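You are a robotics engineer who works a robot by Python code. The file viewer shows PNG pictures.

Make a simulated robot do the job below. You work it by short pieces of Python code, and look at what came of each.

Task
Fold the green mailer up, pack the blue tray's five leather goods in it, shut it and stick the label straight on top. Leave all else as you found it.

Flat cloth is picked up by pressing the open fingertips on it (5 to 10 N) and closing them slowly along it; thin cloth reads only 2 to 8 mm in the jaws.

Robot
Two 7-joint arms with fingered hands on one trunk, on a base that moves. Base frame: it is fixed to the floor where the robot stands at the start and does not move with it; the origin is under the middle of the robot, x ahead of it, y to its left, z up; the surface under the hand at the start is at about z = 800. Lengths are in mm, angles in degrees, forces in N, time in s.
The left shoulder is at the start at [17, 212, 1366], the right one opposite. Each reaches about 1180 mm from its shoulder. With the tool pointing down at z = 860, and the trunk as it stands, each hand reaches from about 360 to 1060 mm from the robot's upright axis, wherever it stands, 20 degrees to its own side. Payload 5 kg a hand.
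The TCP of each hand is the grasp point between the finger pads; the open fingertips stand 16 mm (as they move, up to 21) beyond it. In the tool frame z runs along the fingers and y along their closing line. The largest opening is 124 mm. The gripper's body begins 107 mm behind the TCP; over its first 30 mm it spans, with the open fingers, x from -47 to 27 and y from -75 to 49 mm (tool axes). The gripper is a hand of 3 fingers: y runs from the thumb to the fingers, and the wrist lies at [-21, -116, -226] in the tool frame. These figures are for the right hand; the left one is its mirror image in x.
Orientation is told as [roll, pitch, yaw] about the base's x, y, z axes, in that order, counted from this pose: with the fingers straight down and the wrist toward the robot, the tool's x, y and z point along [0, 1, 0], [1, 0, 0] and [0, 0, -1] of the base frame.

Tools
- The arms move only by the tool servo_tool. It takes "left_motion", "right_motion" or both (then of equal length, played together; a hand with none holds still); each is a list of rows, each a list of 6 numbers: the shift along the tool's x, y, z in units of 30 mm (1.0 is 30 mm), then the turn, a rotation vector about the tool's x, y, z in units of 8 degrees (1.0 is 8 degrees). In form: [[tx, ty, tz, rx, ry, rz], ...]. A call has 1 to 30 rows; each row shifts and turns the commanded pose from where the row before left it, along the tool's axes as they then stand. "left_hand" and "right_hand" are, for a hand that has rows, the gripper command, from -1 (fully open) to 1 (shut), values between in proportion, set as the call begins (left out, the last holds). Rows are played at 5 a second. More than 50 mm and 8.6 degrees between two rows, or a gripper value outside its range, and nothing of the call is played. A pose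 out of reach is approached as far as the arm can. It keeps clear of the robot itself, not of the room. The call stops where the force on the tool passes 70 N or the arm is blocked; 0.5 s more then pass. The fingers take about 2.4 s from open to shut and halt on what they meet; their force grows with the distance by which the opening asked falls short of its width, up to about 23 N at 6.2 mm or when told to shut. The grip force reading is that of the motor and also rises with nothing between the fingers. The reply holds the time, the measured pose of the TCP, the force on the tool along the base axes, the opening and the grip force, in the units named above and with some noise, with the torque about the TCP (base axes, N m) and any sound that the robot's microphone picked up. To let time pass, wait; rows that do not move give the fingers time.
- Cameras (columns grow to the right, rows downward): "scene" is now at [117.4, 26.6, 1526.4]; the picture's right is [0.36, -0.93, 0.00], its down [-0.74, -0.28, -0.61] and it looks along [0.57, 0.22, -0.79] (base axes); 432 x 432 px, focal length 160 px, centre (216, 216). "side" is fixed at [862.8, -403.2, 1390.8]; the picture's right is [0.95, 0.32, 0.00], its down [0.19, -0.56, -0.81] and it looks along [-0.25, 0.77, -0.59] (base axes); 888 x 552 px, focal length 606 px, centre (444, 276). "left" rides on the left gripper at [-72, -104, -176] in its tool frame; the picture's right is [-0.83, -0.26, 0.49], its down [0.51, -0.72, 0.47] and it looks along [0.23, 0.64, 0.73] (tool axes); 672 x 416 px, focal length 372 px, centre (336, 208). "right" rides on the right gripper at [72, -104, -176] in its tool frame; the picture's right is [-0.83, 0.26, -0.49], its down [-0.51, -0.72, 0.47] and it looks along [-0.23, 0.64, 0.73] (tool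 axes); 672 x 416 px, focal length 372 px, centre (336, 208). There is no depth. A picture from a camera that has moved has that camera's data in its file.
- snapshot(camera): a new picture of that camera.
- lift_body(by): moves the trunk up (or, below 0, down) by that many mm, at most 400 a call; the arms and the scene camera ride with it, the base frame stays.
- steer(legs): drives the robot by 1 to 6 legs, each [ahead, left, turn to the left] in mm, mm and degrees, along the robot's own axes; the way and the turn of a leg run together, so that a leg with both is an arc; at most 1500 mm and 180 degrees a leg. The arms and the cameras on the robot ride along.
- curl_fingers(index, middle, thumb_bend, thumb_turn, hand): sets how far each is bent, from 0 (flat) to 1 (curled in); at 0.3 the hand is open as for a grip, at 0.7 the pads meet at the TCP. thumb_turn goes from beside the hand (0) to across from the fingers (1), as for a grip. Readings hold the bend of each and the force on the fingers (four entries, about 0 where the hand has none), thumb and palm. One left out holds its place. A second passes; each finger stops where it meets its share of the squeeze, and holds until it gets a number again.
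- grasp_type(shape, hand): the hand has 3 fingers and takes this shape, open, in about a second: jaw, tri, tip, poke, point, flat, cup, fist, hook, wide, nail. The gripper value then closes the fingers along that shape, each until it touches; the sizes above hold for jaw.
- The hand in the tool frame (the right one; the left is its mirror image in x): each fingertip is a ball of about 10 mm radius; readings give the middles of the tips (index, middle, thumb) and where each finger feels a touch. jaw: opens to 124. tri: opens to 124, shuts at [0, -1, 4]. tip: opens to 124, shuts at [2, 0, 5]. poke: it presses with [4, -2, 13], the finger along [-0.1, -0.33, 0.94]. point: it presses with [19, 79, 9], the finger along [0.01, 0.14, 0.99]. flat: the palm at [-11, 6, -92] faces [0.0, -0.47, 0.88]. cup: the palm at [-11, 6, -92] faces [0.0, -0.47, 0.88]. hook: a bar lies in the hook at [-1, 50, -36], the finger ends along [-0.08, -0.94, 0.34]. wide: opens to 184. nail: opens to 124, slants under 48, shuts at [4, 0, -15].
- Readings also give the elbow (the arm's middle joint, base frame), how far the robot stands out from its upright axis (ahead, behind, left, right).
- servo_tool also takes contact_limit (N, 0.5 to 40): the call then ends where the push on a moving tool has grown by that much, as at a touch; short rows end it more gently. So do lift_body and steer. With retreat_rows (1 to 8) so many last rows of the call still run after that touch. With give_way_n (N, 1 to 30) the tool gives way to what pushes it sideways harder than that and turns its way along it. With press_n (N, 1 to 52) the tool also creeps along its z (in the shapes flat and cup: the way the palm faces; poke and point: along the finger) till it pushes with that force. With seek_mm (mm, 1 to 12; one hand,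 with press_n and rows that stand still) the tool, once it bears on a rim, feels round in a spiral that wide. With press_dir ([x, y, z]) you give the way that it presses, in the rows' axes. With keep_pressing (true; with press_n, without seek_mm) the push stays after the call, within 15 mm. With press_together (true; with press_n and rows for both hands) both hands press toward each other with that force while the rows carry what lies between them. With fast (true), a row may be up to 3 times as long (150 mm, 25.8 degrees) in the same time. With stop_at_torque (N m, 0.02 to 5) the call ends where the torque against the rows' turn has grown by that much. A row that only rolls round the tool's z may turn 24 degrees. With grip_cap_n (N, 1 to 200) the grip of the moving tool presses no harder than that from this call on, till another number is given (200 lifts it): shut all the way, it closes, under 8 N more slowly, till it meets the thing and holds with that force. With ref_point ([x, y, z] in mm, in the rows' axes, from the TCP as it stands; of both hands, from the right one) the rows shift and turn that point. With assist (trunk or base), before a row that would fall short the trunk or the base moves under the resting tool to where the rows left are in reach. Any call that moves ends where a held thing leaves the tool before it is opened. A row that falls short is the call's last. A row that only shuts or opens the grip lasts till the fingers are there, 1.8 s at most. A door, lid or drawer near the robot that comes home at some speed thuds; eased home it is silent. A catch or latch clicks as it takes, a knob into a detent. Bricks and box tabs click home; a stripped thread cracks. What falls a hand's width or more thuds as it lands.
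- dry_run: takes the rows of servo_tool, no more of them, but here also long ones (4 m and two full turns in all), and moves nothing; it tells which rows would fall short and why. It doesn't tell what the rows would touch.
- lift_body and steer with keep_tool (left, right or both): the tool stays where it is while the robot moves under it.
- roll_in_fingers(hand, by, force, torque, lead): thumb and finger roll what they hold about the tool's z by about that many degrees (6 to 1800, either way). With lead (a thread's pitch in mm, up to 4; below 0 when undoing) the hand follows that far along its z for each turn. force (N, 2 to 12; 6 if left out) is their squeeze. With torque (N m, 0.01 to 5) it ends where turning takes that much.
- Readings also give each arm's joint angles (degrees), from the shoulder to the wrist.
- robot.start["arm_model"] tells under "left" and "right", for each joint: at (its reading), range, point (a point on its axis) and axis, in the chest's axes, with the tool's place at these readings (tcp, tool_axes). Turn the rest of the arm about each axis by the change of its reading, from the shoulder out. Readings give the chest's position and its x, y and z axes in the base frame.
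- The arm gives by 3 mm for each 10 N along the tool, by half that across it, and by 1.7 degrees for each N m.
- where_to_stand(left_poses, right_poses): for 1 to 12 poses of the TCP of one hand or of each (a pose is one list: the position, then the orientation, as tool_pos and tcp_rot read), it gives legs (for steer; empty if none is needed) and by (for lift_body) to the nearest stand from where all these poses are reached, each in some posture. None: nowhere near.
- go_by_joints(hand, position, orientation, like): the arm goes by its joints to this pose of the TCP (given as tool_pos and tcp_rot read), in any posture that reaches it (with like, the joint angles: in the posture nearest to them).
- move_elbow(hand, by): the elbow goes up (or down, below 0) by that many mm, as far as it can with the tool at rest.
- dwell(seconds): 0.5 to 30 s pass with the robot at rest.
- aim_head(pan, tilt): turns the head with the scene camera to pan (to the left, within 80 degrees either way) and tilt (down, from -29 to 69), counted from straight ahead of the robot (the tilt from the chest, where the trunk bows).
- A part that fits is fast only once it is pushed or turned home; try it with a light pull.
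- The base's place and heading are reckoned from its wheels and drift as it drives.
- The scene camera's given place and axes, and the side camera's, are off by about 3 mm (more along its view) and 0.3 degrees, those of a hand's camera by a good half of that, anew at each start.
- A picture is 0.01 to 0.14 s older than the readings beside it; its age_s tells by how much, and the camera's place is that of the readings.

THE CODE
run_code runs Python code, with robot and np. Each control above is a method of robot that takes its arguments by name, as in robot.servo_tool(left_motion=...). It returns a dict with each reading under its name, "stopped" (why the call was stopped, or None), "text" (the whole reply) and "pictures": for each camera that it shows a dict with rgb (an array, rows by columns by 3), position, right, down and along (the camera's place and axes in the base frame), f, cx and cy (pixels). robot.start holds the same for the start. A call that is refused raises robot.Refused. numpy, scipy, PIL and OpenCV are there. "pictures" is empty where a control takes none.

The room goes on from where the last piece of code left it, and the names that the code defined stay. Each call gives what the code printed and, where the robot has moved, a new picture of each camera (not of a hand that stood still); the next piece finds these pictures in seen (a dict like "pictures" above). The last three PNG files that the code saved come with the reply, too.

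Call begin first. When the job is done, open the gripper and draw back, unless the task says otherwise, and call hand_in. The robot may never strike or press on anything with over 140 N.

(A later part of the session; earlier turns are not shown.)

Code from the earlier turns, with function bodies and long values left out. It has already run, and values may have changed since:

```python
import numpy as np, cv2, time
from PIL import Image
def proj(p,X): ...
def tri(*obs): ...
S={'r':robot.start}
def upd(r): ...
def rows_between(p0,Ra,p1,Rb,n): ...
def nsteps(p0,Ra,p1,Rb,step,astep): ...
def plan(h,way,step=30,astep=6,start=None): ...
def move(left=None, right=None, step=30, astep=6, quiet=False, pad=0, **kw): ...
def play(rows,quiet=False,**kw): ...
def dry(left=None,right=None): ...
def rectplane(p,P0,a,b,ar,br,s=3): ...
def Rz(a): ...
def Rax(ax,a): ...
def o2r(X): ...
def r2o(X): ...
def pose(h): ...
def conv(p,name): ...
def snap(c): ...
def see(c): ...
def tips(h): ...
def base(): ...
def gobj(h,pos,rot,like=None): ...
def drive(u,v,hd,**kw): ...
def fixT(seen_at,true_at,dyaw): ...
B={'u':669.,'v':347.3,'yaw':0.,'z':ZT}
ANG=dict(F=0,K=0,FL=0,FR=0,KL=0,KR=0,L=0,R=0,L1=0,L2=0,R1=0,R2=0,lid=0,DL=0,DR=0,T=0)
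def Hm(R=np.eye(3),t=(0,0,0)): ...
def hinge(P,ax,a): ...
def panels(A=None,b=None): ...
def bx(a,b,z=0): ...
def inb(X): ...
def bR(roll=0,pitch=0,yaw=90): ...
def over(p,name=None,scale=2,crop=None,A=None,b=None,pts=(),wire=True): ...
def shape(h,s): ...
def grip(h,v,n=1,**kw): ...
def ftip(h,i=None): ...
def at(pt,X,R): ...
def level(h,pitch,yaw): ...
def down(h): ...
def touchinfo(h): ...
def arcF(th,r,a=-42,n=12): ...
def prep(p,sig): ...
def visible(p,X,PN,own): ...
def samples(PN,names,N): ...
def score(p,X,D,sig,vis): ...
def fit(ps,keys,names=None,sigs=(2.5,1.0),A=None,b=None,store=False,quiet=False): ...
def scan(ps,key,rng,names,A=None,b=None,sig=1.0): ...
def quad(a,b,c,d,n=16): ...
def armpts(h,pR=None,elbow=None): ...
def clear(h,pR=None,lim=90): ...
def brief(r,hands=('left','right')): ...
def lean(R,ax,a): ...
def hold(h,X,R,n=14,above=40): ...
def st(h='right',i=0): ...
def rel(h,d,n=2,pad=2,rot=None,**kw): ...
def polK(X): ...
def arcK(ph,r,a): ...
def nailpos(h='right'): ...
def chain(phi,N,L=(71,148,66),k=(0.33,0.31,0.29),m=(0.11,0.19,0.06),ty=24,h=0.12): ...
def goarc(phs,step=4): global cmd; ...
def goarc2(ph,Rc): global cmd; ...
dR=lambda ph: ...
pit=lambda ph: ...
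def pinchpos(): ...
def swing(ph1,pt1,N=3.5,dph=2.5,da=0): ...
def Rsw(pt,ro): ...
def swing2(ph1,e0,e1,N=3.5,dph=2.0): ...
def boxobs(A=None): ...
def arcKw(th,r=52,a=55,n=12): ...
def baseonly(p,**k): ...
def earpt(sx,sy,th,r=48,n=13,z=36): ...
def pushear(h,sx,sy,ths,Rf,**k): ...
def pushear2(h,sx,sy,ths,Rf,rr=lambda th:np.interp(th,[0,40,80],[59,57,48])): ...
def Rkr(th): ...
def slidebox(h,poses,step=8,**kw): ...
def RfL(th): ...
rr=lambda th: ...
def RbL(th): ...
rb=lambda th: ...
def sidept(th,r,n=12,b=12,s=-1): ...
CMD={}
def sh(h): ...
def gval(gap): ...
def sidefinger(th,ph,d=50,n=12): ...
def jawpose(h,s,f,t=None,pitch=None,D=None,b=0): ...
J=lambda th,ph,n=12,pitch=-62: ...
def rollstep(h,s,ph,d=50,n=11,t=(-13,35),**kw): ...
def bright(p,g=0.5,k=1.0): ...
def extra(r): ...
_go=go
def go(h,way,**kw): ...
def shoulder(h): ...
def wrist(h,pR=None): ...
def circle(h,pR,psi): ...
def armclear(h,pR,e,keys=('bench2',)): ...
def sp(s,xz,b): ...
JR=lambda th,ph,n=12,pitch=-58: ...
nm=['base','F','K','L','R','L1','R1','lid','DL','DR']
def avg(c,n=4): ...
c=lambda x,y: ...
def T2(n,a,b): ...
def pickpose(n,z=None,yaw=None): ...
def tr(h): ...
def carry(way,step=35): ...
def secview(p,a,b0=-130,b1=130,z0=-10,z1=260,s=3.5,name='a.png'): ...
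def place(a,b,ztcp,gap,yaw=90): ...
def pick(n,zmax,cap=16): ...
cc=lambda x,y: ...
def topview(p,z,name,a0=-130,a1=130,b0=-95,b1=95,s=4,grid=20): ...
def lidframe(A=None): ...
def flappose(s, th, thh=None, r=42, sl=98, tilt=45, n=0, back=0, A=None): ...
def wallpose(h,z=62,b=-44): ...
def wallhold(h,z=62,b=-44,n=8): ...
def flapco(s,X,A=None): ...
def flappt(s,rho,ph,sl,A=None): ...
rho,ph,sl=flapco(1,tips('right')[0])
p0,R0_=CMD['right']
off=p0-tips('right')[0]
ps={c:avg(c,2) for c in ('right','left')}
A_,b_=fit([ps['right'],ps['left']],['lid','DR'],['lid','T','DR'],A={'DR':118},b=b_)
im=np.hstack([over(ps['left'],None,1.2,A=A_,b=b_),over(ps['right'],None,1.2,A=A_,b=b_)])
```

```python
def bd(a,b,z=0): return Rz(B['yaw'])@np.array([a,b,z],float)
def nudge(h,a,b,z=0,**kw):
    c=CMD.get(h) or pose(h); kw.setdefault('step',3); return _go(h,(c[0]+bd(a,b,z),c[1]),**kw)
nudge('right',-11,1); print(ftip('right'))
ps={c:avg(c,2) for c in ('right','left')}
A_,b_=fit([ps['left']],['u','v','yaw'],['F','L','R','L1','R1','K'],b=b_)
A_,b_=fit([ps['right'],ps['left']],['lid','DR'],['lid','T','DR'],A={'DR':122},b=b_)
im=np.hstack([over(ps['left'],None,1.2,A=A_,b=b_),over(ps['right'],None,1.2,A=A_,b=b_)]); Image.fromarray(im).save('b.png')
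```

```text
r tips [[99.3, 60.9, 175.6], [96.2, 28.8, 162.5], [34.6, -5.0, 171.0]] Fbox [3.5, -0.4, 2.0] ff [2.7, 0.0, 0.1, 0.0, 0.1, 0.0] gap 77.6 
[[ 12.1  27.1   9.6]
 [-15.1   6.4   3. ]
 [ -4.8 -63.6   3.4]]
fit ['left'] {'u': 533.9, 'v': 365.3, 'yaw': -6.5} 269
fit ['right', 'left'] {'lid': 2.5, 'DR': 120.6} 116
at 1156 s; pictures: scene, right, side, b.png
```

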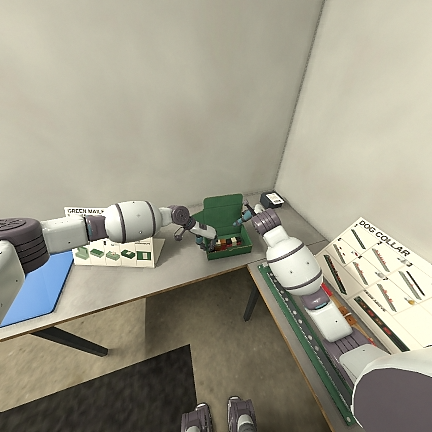

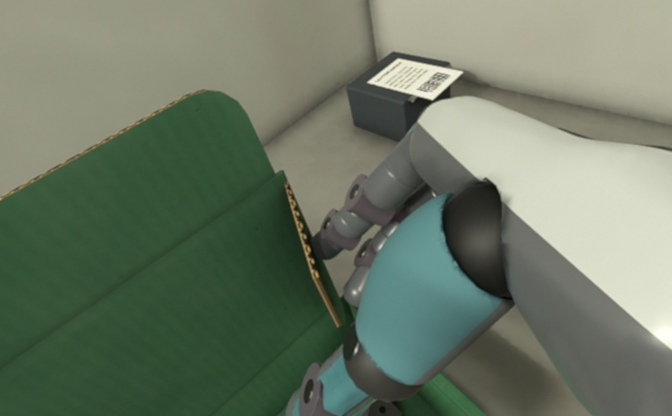

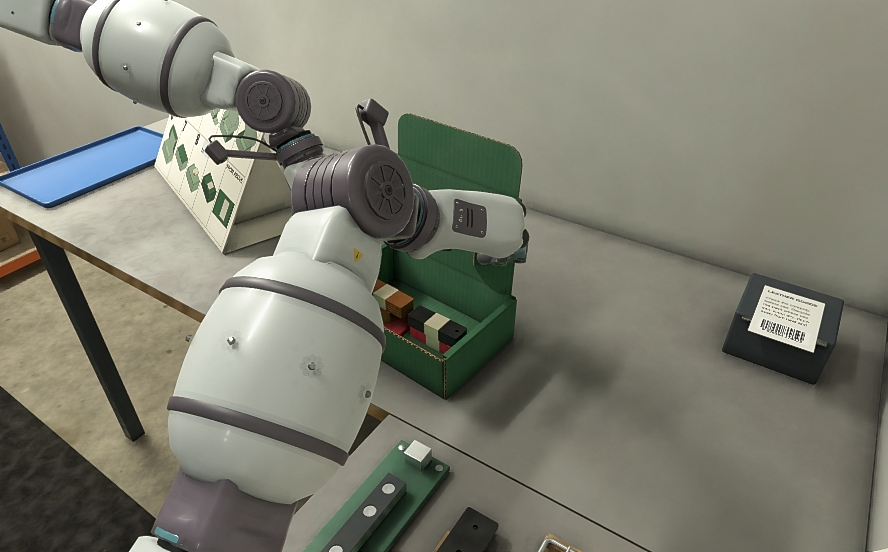

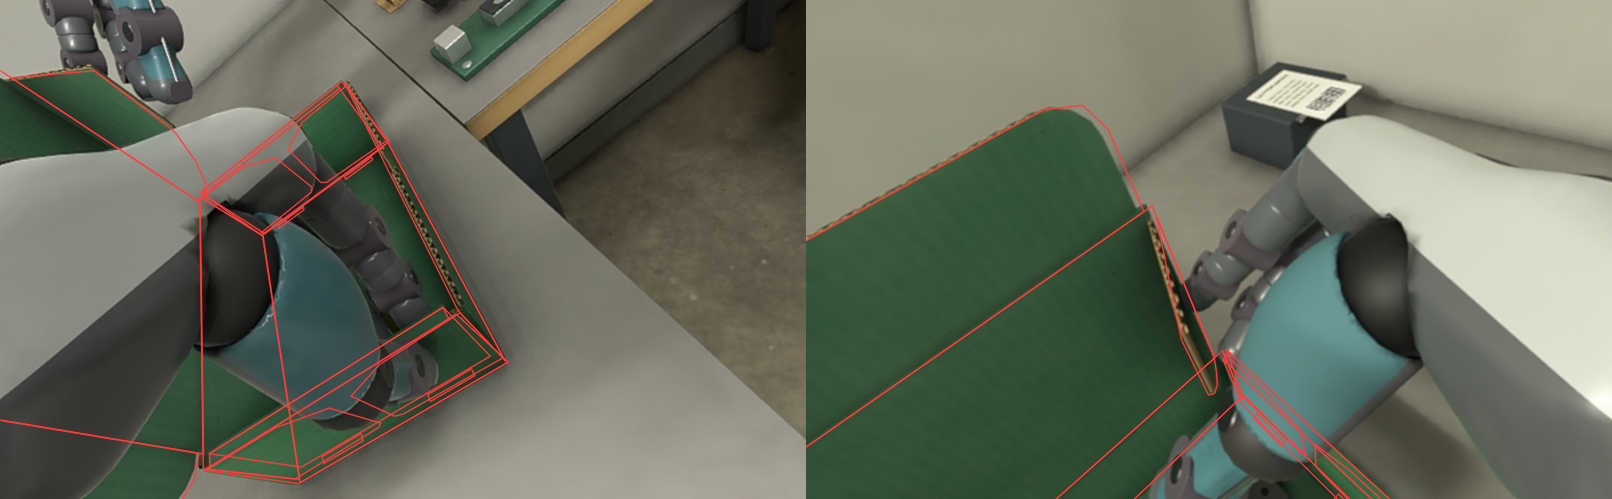

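```python
B.update(b_); boxobs(); ANG.update(lid=2,DR=90)
nudge('right',38,-10); print(ftip('right'))
def lookflap(k='DR',a0=90,cams=('right','left'),boxcam=('left',)):
    ps={c:avg(c,2) for c in set(cams)|set(boxcam)}
    A_,b_=fit([ps[c] for c in boxcam],['u','v','yaw'],['F','L','R','L1','R1','K'])
    A_,b_=fit([ps[c] for c in cams],['lid',k],['lid','T',k],A={k:a0},b=b_)
    im=np.hstack([over(ps[c],None,1.2,A=A_,b=b_) for c in ('left','right')]); Image.fromarray(im).save('b.png')
    return A_,b_,ps
A_,b_,ps=lookflap()
```

```text
r tips [[138.3, 46.8, 174.0], [137.3, 15.9, 161.3], [74.3, -18.1, 168.6]] Fbox [0.1, -0.2, 0.0] ff [0.1, 0.0, 0.0, 0.0, 0.1, 0.0] gap 76.2 
[[ 12.2  24.4  10.1]
 [-15.1   6.4   3. ]
 [ -5.9 -64.9   4.4]]
fit ['left'] {'u': 533.8, 'v': 365.2, 'yaw': -6.5} 267
fit ['right', 'left'] {'lid': 0.6, 'DR': 95.0} 109
at 1159 s; pictures: scene, right, side, b.png
```

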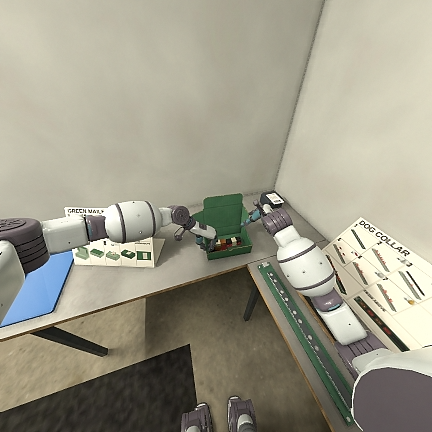

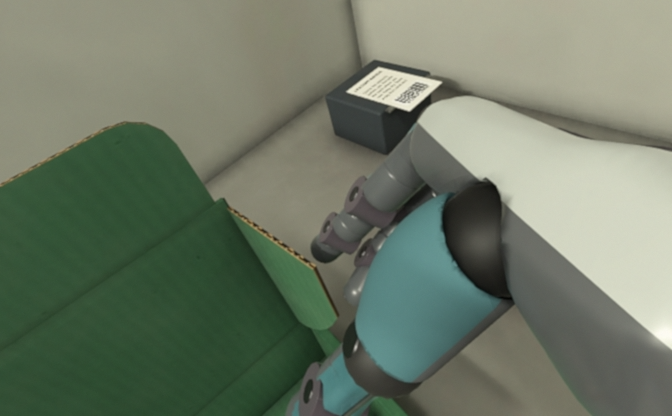

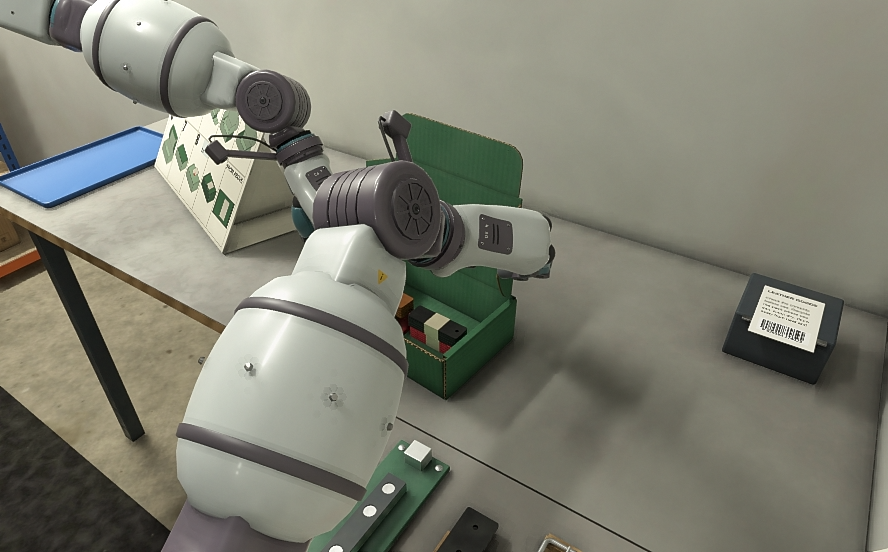

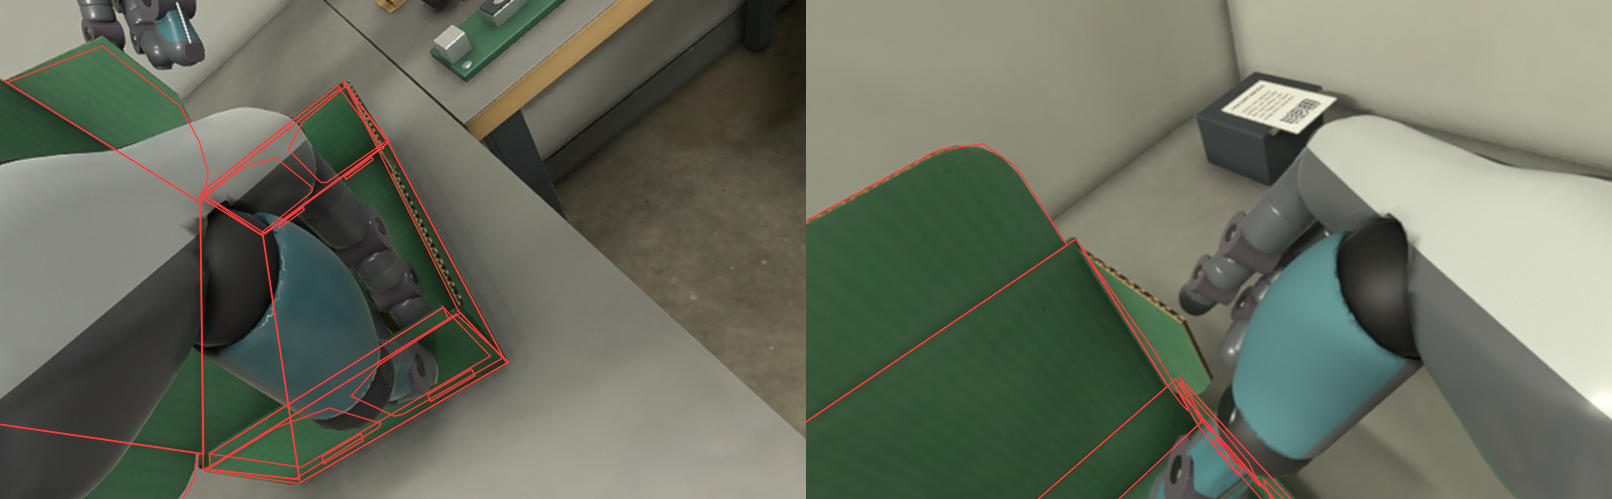

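```python
B.update(b_); ANG['lid']=0.5
def cornerang(p,k,i,px,A=None,rng=(40,140)):
    ts=np.arange(*rng,0.25); e=[np.linalg.norm(proj(p,panels({**(A or {}),k:t})[k][i])-px) for t in ts]; j=int(np.argmin(e)); return ts[j],round(e[j],1)
print(cornerang(ps['right'],'DR',5,(316,267)), cornerang(ps['right'],'DR',4,(338,315)))
scan(ps['right'],'DR',(60,100,1),['DR']); scan(ps['left'],'DR',(60,110,1),['DR'])
over(ps['right'],'a.png',4,crop=(190,170,380,360),A={'DR':80})
```

```text
(np.float64(77.0), np.float64(0.8)) (np.float64(76.75), np.float64(2.4))
scan DR [(80.0, np.float64(65.0)), (95.0, np.float64(46.4)), (99.0, np.float64(45.6))]
scan DR [(79.0, np.float64(56.2)), (60.0, np.float64(51.9)), (105.0, np.float64(19.6))]
at 1159 s; pictures: a.png
```

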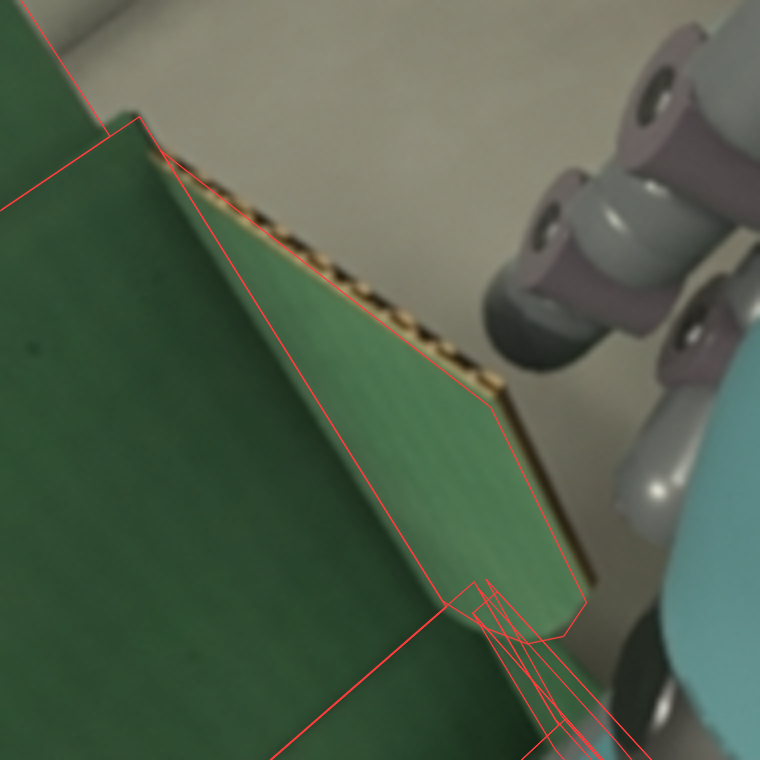

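```python
ANG['DR']=79
rho,ph,sl=flapco(1,tips('right')[0]); print(rho,ph,sl)
p0,R0_=pose('right'); off=p0-tips('right')[0]
r=go('right',[(flappt(1,43,x,sl)+off,R0_) for x in (60,70,80,90,100,110,120)],step=4)
print(flapco(1,tips('right')[0]),ftip('right')[0],o2r(S['r']['right_elbow']).round())
A_,b_,ps=lookflap(a0=132)
scan(ps['right'],'DR',(110,150,1),['DR'],A=A_,b=b_); scan(ps['left'],'DR',(110,150,1),['DR'],A=A_,b=b_)
```

```text
48.06181530500193 50.291305325676035 101.60790420701338
r tips [[85.9, 42.0, 174.2], [85.7, 14.3, 161.5], [22.7, -19.7, 168.8]] Fbox [2.2, -0.2, 0.3] ff [1.9, 0.0, 0.0, 0.0, 0.2, 0.0] gap 73.6 
(np.float64(47.20130408598365), np.float64(117.48580473854537), np.float64(101.61221536805462)) [10.6 21.9  8.7] [ 686. -214.  938.]
fit ['left'] {'u': 533.7, 'v': 365.9, 'yaw': -6.2} 265
fit ['right', 'left'] {'lid': -0.3, 'DR': 129.4} 152
scan DR [(125.0, np.float64(73.9)), (130.0, np.float64(72.5)), (116.0, np.float64(54.4))]
scan DR [(128.0, np.float64(49.2)), (148.0, np.float64(32.0))]
at 1163 s; pictures: scene, right, side, b.png
```

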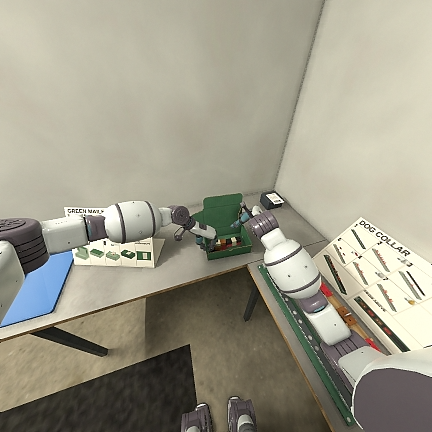

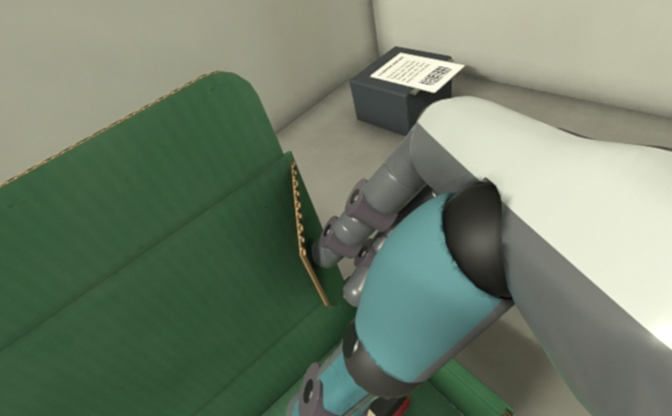

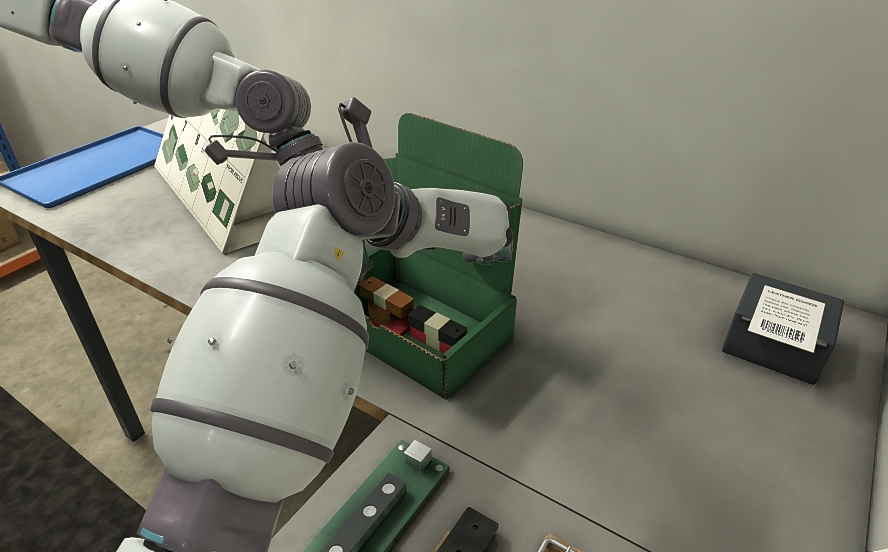

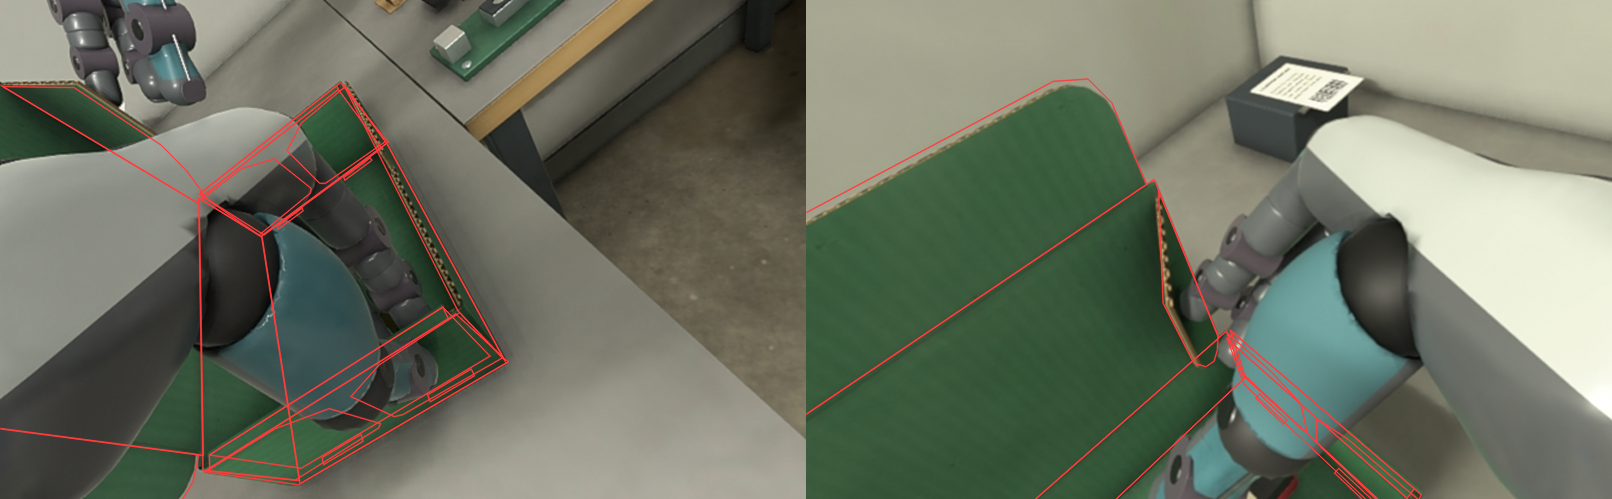

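```python
B.update(b_); ANG['lid']=0
nudge('right',-5.5,3)
A_,b_,ps=lookflap(a0=135)
nudge('right',25,-6,step=6,show=False); nudge('right',28,4,step=6)
A_,b_,ps=lookflap(a0=90)
scan(ps['right'],'DR',(70,110,1),['DR'],A=A_,b=b_); scan(ps['left'],'DR',(70,110,1),['DR'],A=A_,b=b_)
```

```text
r tips [[78.2, 41.0, 172.2], [80.4, 16.5, 161.2], [17.2, -17.1, 168.5]] Fbox [2.0, -0.3, -0.1] ff [1.8, 0.1, 0.1, 0.1, 0.0, 0.0] gap 69.0 
fit ['left'] {'u': 533.6, 'v': 365.9, 'yaw': -6.1} 266
fit ['right', 'left'] {'lid': -3.7, 'DR': 133.4} 125
r tips [[131.4, 41.4, 171.8], [133.1, 15.2, 160.3], [70.0, -18.6, 167.6]] Fbox [0.1, -0.4, 0.1] ff [0.1, 0.1, 0.0, 0.1, 0.0, 0.0] gap 70.3 
fit ['left'] {'u': 533.9, 'v': 366.0, 'yaw': -6.3} 264
fit ['right', 'left'] {'lid': -2.8, 'DR': 95.1} 179
scan DR [(95.0, np.float64(85.6))]
scan DR [(96.0, np.float64(51.3))]
at 1168 s; pictures: scene, right, side, b.png
```

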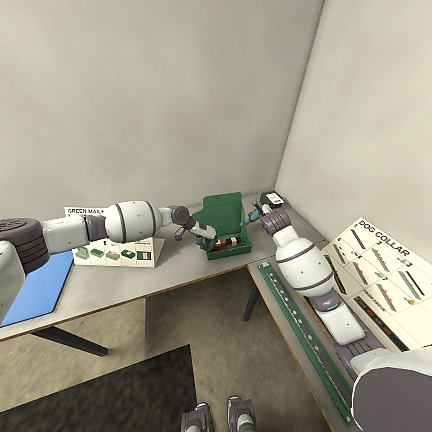

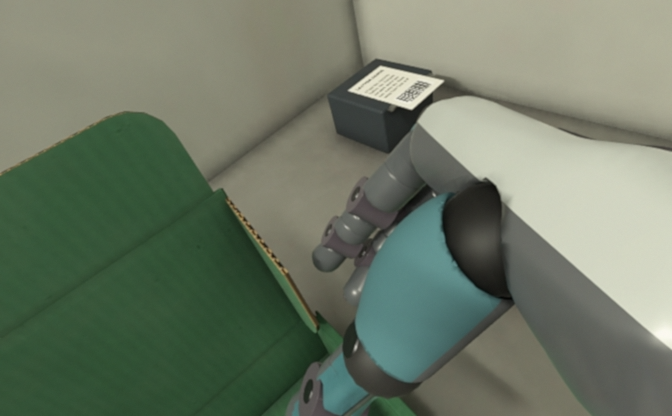

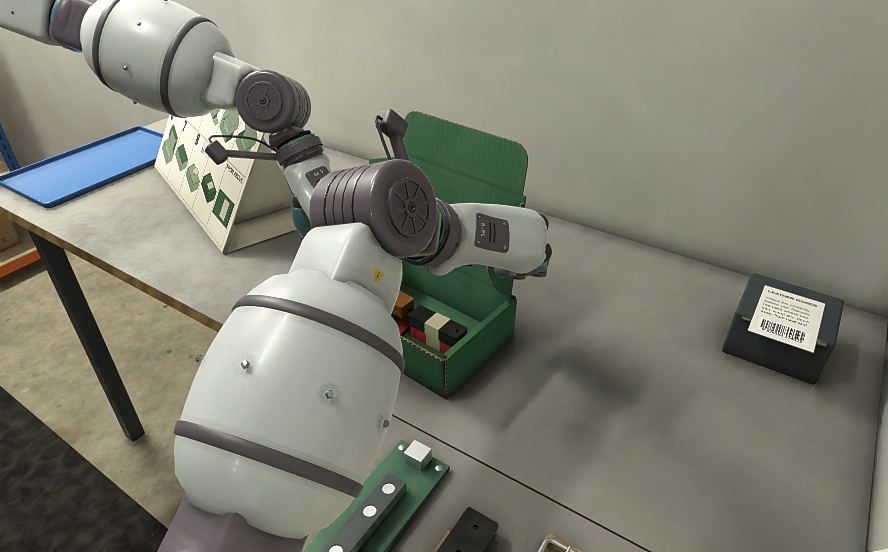

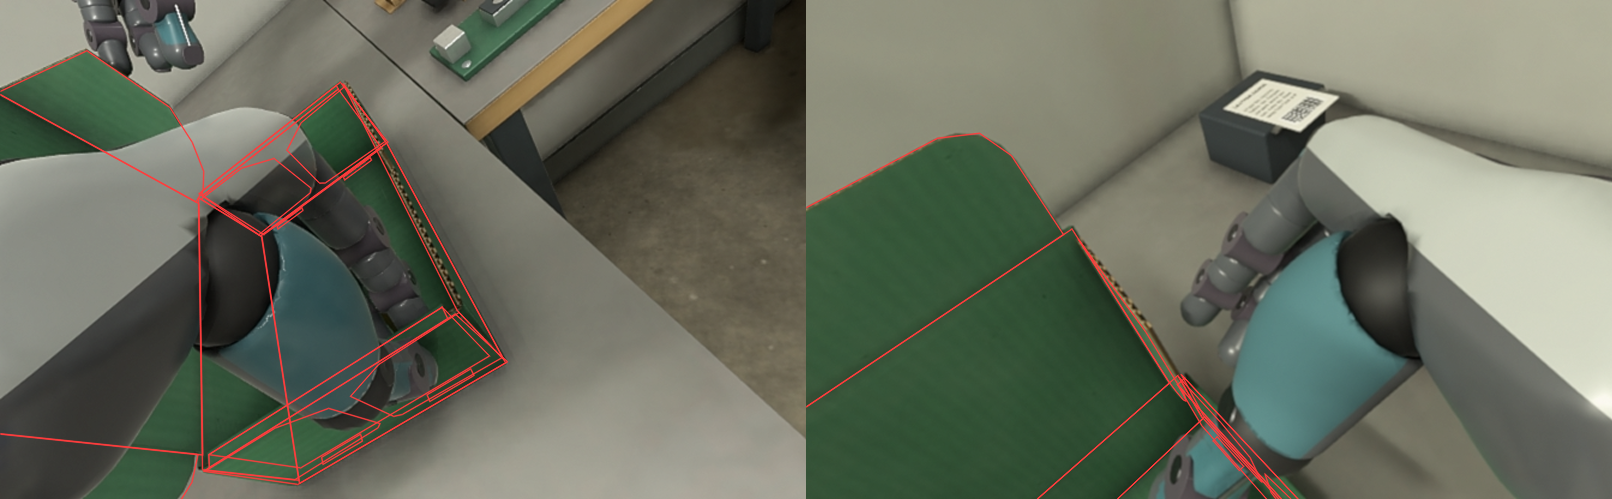

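```python
B.update(b_); ANG.update(lid=-2.8,DR=95); boxobs()
nudge('right',25,-55,20,step=12)
shape('right','jaw'); CMD['right']=None
p,R=pose('right')
for yw,rl,pp in ((80,35,(150,-60,200)),(120,20,(145,-60,190)),(155,8,(130,-55,175))):
    go('right',(bx(*pp),bR(rl,0,yw)),step=20,astep=6,val=gval(30),show=False); brief(S['r'],('right',))
go('right',wallpose('right',150),step=20,astep=5); brief(S['r'],('right',))
ps={c:avg(c,2) for c in ('right','left')}
im=np.hstack([over(ps[c],None,1.2) for c in ('left','right')]); Image.fromarray(im).save('b.png')
```

```text
r tips [[154.9, -13.6, 192.8], [156.6, -39.8, 181.3], [93.6, -73.7, 188.6]] Fbox [0.1, -0.3, -0.1] ff [0.0, 0.0, 0.1, 0.0, 0.0, 0.1] gap 70.3 
t=1172.6 stopped=None
  right: pos=[678.3, 291.3, 1003.4] rot=[34.8, -0.2, 73.8] F=[-0.4, 0.5, 0.2] gap=31.1 ff=[0.1, 0.1, 0.0, 0.0, 0.0, 0.1] J=[22, 52, -11, 113, 61, -56, 43] elb=[872, -285, 1075]
   near right ['elbow-dog:86']
t=1174.7 stopped=None
  right: pos=[670.4, 289.9, 993.2] rot=[20.0, -0.1, 113.4] F=[-0.4, 0.0, 0.4] gap=31.6 ff=[0.0, 0.0, 0.0, 0.0, 0.0, 0.1] J=[38, 52, -23, 101, 82, -70, -4] elb=[877, -202, 1106]
   near right ['knuck-box:88']
t=1176.8 stopped=None
  right: pos=[657.8, 296.1, 977.9] rot=[8.2, 0.3, 148.9] F=[-0.3, 0.0, 0.3] gap=31.6 ff=[0.0, 0.1, 0.0, 0.1, 0.0, 0.0] J=[47, 47, -30, 94, 87, -82, -40] elb=[857, -143, 1105]
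   near right ['knuck-box:71']
r tips [[90.3, -55.6, 148.3], [90.3, -30.6, 148.4], [141.8, -47.2, 150.5]] Fbox [-0.5, 0.1, -0.0] ff [0.0, 0.0, 0.0, 0.0, 0.1, 0.0] gap 31.6 
t=1178.7 stopped=None
  right: pos=[643.4, 306.7, 957.1] rot=[-0.2, -0.1, 173.7] F=[-0.5, 0.2, -0.0] gap=31.6 ff=[0.0, 0.0, 0.0, 0.0, 0.1, 0.0] J=[50, 43, -34, 89, 89, -88, -66] elb=[840, -118, 1100]
   near right ['knuck-box:69']
at 1179 s; pictures: scene, right, side, b.png
```

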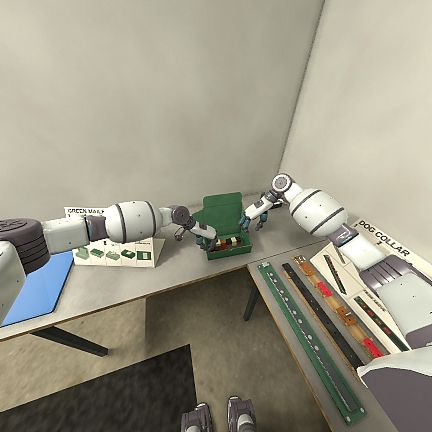

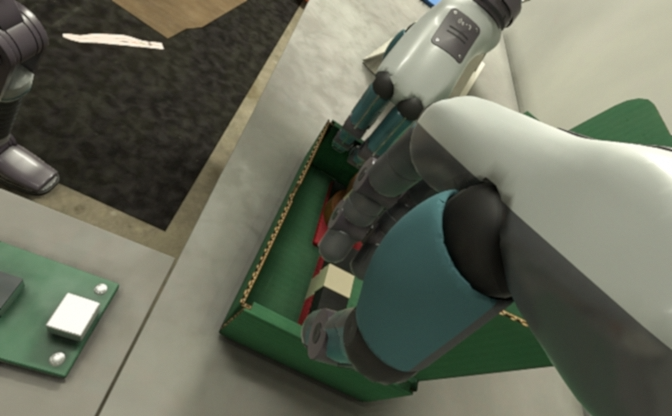

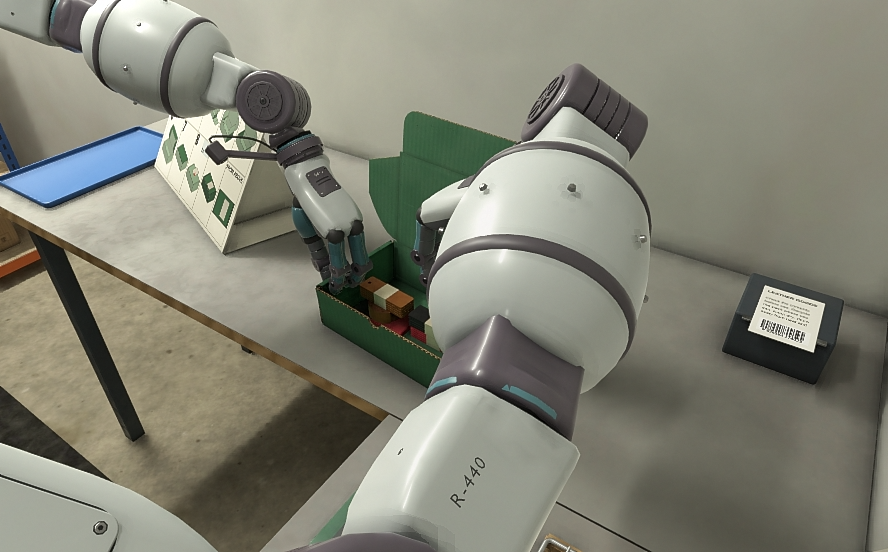

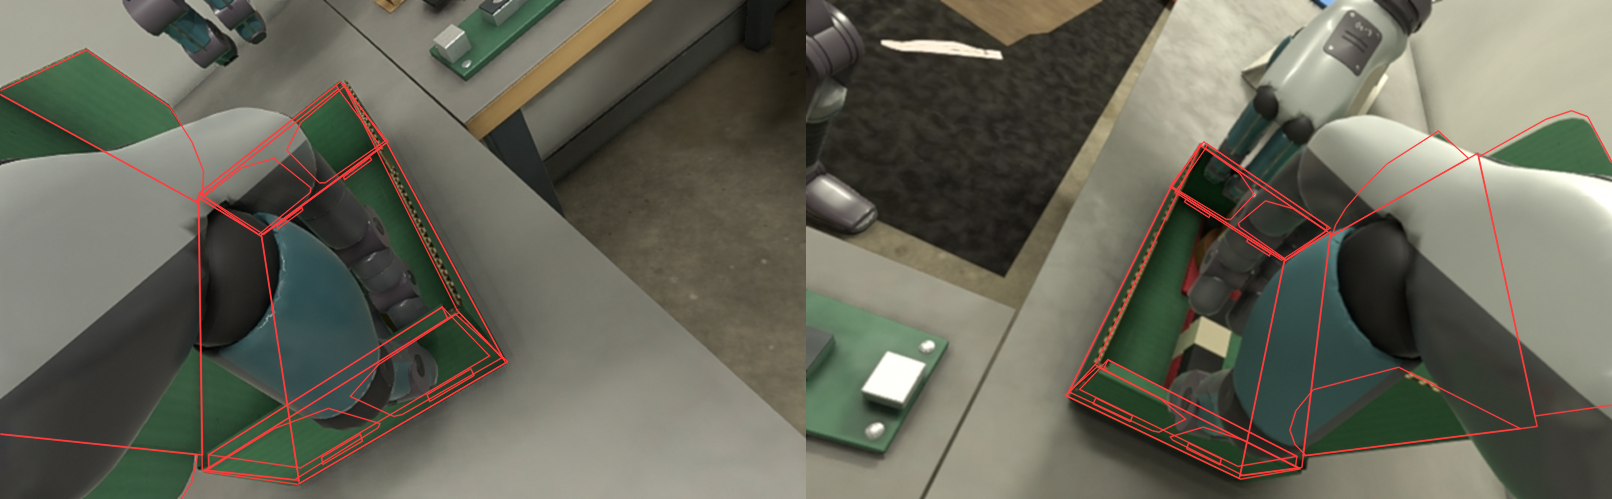

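```python
grip('left',gval(30),3,quiet=True); CMD['left']=None
go('left',wallpose('left',160),step=12,fresh=True)
wallhold('right',n=10)
for yw,rl,pp in ((35,-10,(-170,-50,195)),(65,-28,(-205,-10,215))):
    go('left',(bx(*pp),bR(rl,0,yw)),step=20,astep=6,val=gval(34),show=False); brief(S['r'],('left',))
dry(left=[flappose(-1,0,back=70),flappose(-1,0)]+[flappose(-1,t) for t in (20,40,60,75)]+[flappose(-1,125,60)])
```

```text
l tips [[-92.1, -55.2, 157.6], [-92.5, -30.3, 157.6], [-143.2, -46.0, 159.3]] Fbox [-0.0, 0.1, 0.1] ff [0.1, 0.1, 0.0, 0.0, 0.0, 0.0] gap 29.9 
r tips [[90.7, -56.9, 61.8], [90.5, -31.9, 61.8], [142.2, -48.1, 63.8]] Fbox [-0.3, 0.0, 0.6] ff [0.1, 0.1, 0.1, 0.1, 0.1, 0.1] gap 31.6 
r tips [[104.5, -55.7, 61.6], [103.6, -33.7, 63.4], [129.4, -47.9, 64.4]] Fbox [-0.7, 0.1, 0.4] ff [13.2, 7.5, 0.0, 0.0, 20.0, 0.0] gap 6.7 
r tips [[104.1, -57.1, 61.9], [104.0, -32.8, 62.1], [128.4, -48.7, 64.5]] Fbox [-0.2, -0.4, 9.2] ff [14.5, 9.5, 0.1, 0.0, 23.3, 0.1] gap 5.9 
t=1193.0 stopped=None
  left: pos=[361.5, 336.1, 998.6] rot=[-9.9, 0.2, 28.8] F=[-0.2, 0.1, 0.7] gap=33.7 ff=[0.2, 0.1, 0.0, 0.0, 0.0, 0.0] J=[98, 44, -105, 106, 83, -37, 16] elb=[-169, 182, 1339]
t=1195.7 stopped=None
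  left: pos=[329.2, 378.8, 1019.2] rot=[-28.1, 0.0, 58.6] F=[-0.1, 0.1, -0.1] gap=33.8 ff=[0.0, 0.1, 0.0, 0.1, 0.1, 0.0] J=[95, 51, -102, 107, 76, -31, 49] elb=[-217, 148, 1318]
every row is in reach
left fingertips at the last pose, as now bent (base frame): [[560.0, 313.0, 978.0], [545.0, 301.0, 962.0], [587.0, 265.0, 977.0]]
at 1196 s; pictures: scene, right, left, side
```

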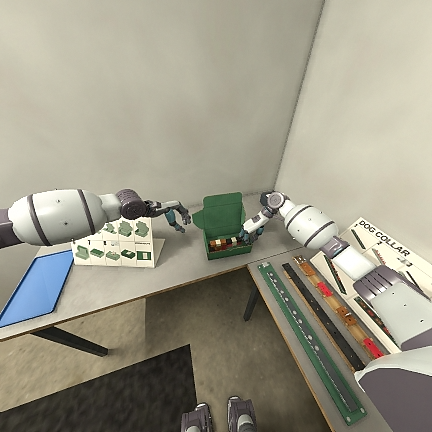

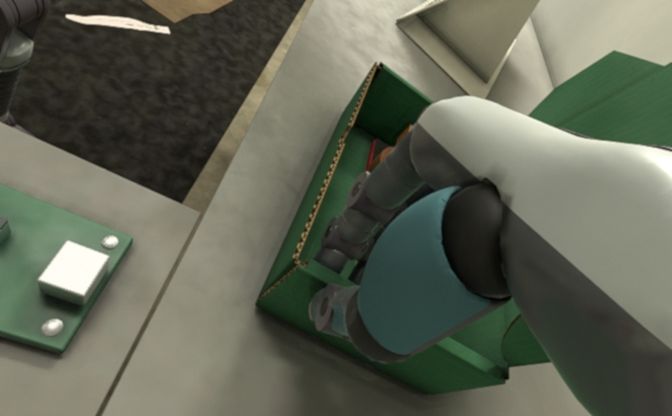

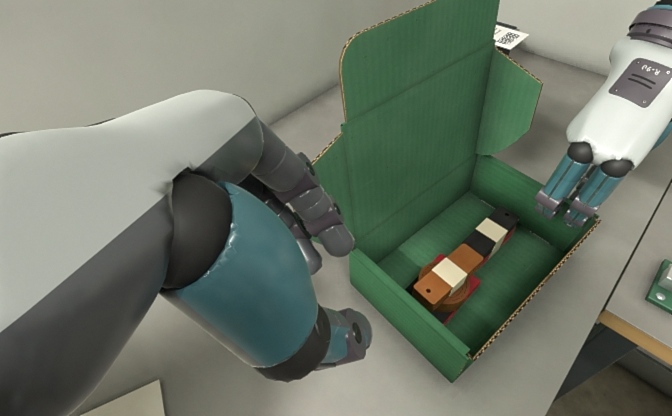

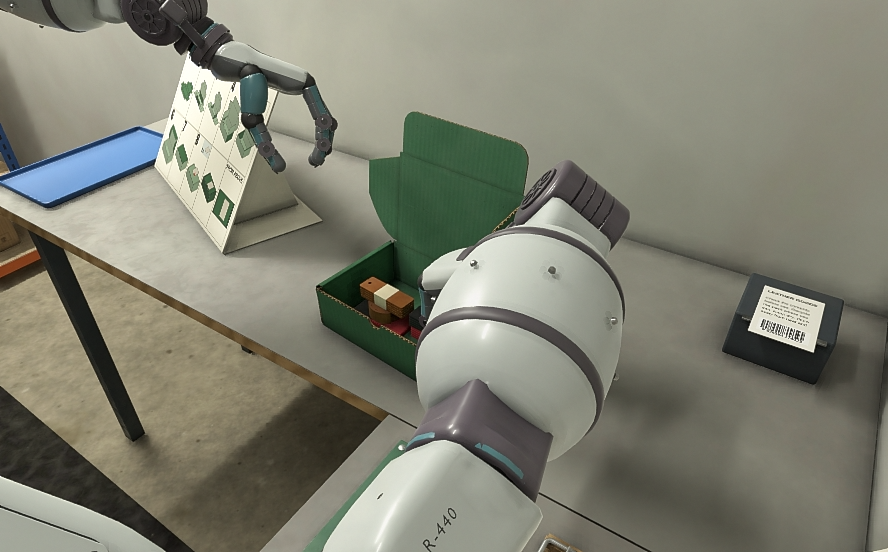

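```python
ps={c:avg(c,2) for c in ('side','left')}
A_,b_=fit([ps['left'],ps['side']],['u','v','yaw','lid'],nm+['T']); B.update(b_); ANG.update(A_); boxobs()
scan(ps['left'],'DR',(80,110,1),['DR'])
over(ps['left'],'a.png',1.5)
go('left',flappose(-1,0,r=44,back=70),step=20,astep=5,show=False); brief(S['r'],('left',))
go('left',flappose(-1,0,r=44,back=25),step=15,show=False); brief(S['r'],('left',))
r=go('left',flappose(-1,0,r=43),step=4,contact_limit=2); brief(S['r'],('left',))
ps={c:snap(c) for c in ('side','left')}
over(ps['side'],'b.png',2,crop=(200,40,600,400)); over(ps['left'],'c.png',1.5)
```

```text
fit ['left', 'side'] {'u': 535.0, 'v': 367.1, 'yaw': -6.3, 'lid': -2.2} 1028
scan DR [(98.0, np.float64(78.1))]
t=1197.6 stopped=None
  left: pos=[339.7, 480.6, 1023.8] rot=[-44.9, 5.2, 83.8] F=[0.3, 0.4, 0.2] gap=33.8 ff=[0.0, 0.0, 0.0, 0.0, 0.1, 0.0] J=[88, 48, -94, 97, 65, -26, 81] elb=[-199, 154, 1280]
   near left ['palm-card:35']
t=1199.0 stopped=None
  left: pos=[373.2, 477.0, 991.8] rot=[-44.9, 5.1, 83.8] F=[0.2, 0.1, -0.1] gap=33.8 ff=[0.1, 0.0, 0.0, 0.0, 0.0, 0.0] J=[84, 44, -92, 95, 58, -27, 86] elb=[-174, 164, 1255]
   near left ['palm-card:37', 'knuck-box:78']
l tips [[-143.8, 116.1, 172.7], [-161.9, 114.8, 154.3], [-151.9, 60.4, 173.4]] Fbox [0.0, 0.2, 0.3] ff [0.0, 0.0, 0.1, 0.0, 0.0, 0.0] gap 33.8 
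t=1201.0 stopped=None
  left: pos=[391.7, 472.1, 975.6] rot=[-45.5, 5.1, 83.7] F=[0.1, 0.2, 0.3] gap=33.8 ff=[0.0, 0.0, 0.1, 0.0, 0.0, 0.0] J=[82, 42, -92, 94, 54, -26, 89] elb=[-159, 167, 1243]
   near left ['wrist-card:42', 'knuck-box:53']
at 1201 s; pictures: scene, left, side, a.png, b.png, c.png
```

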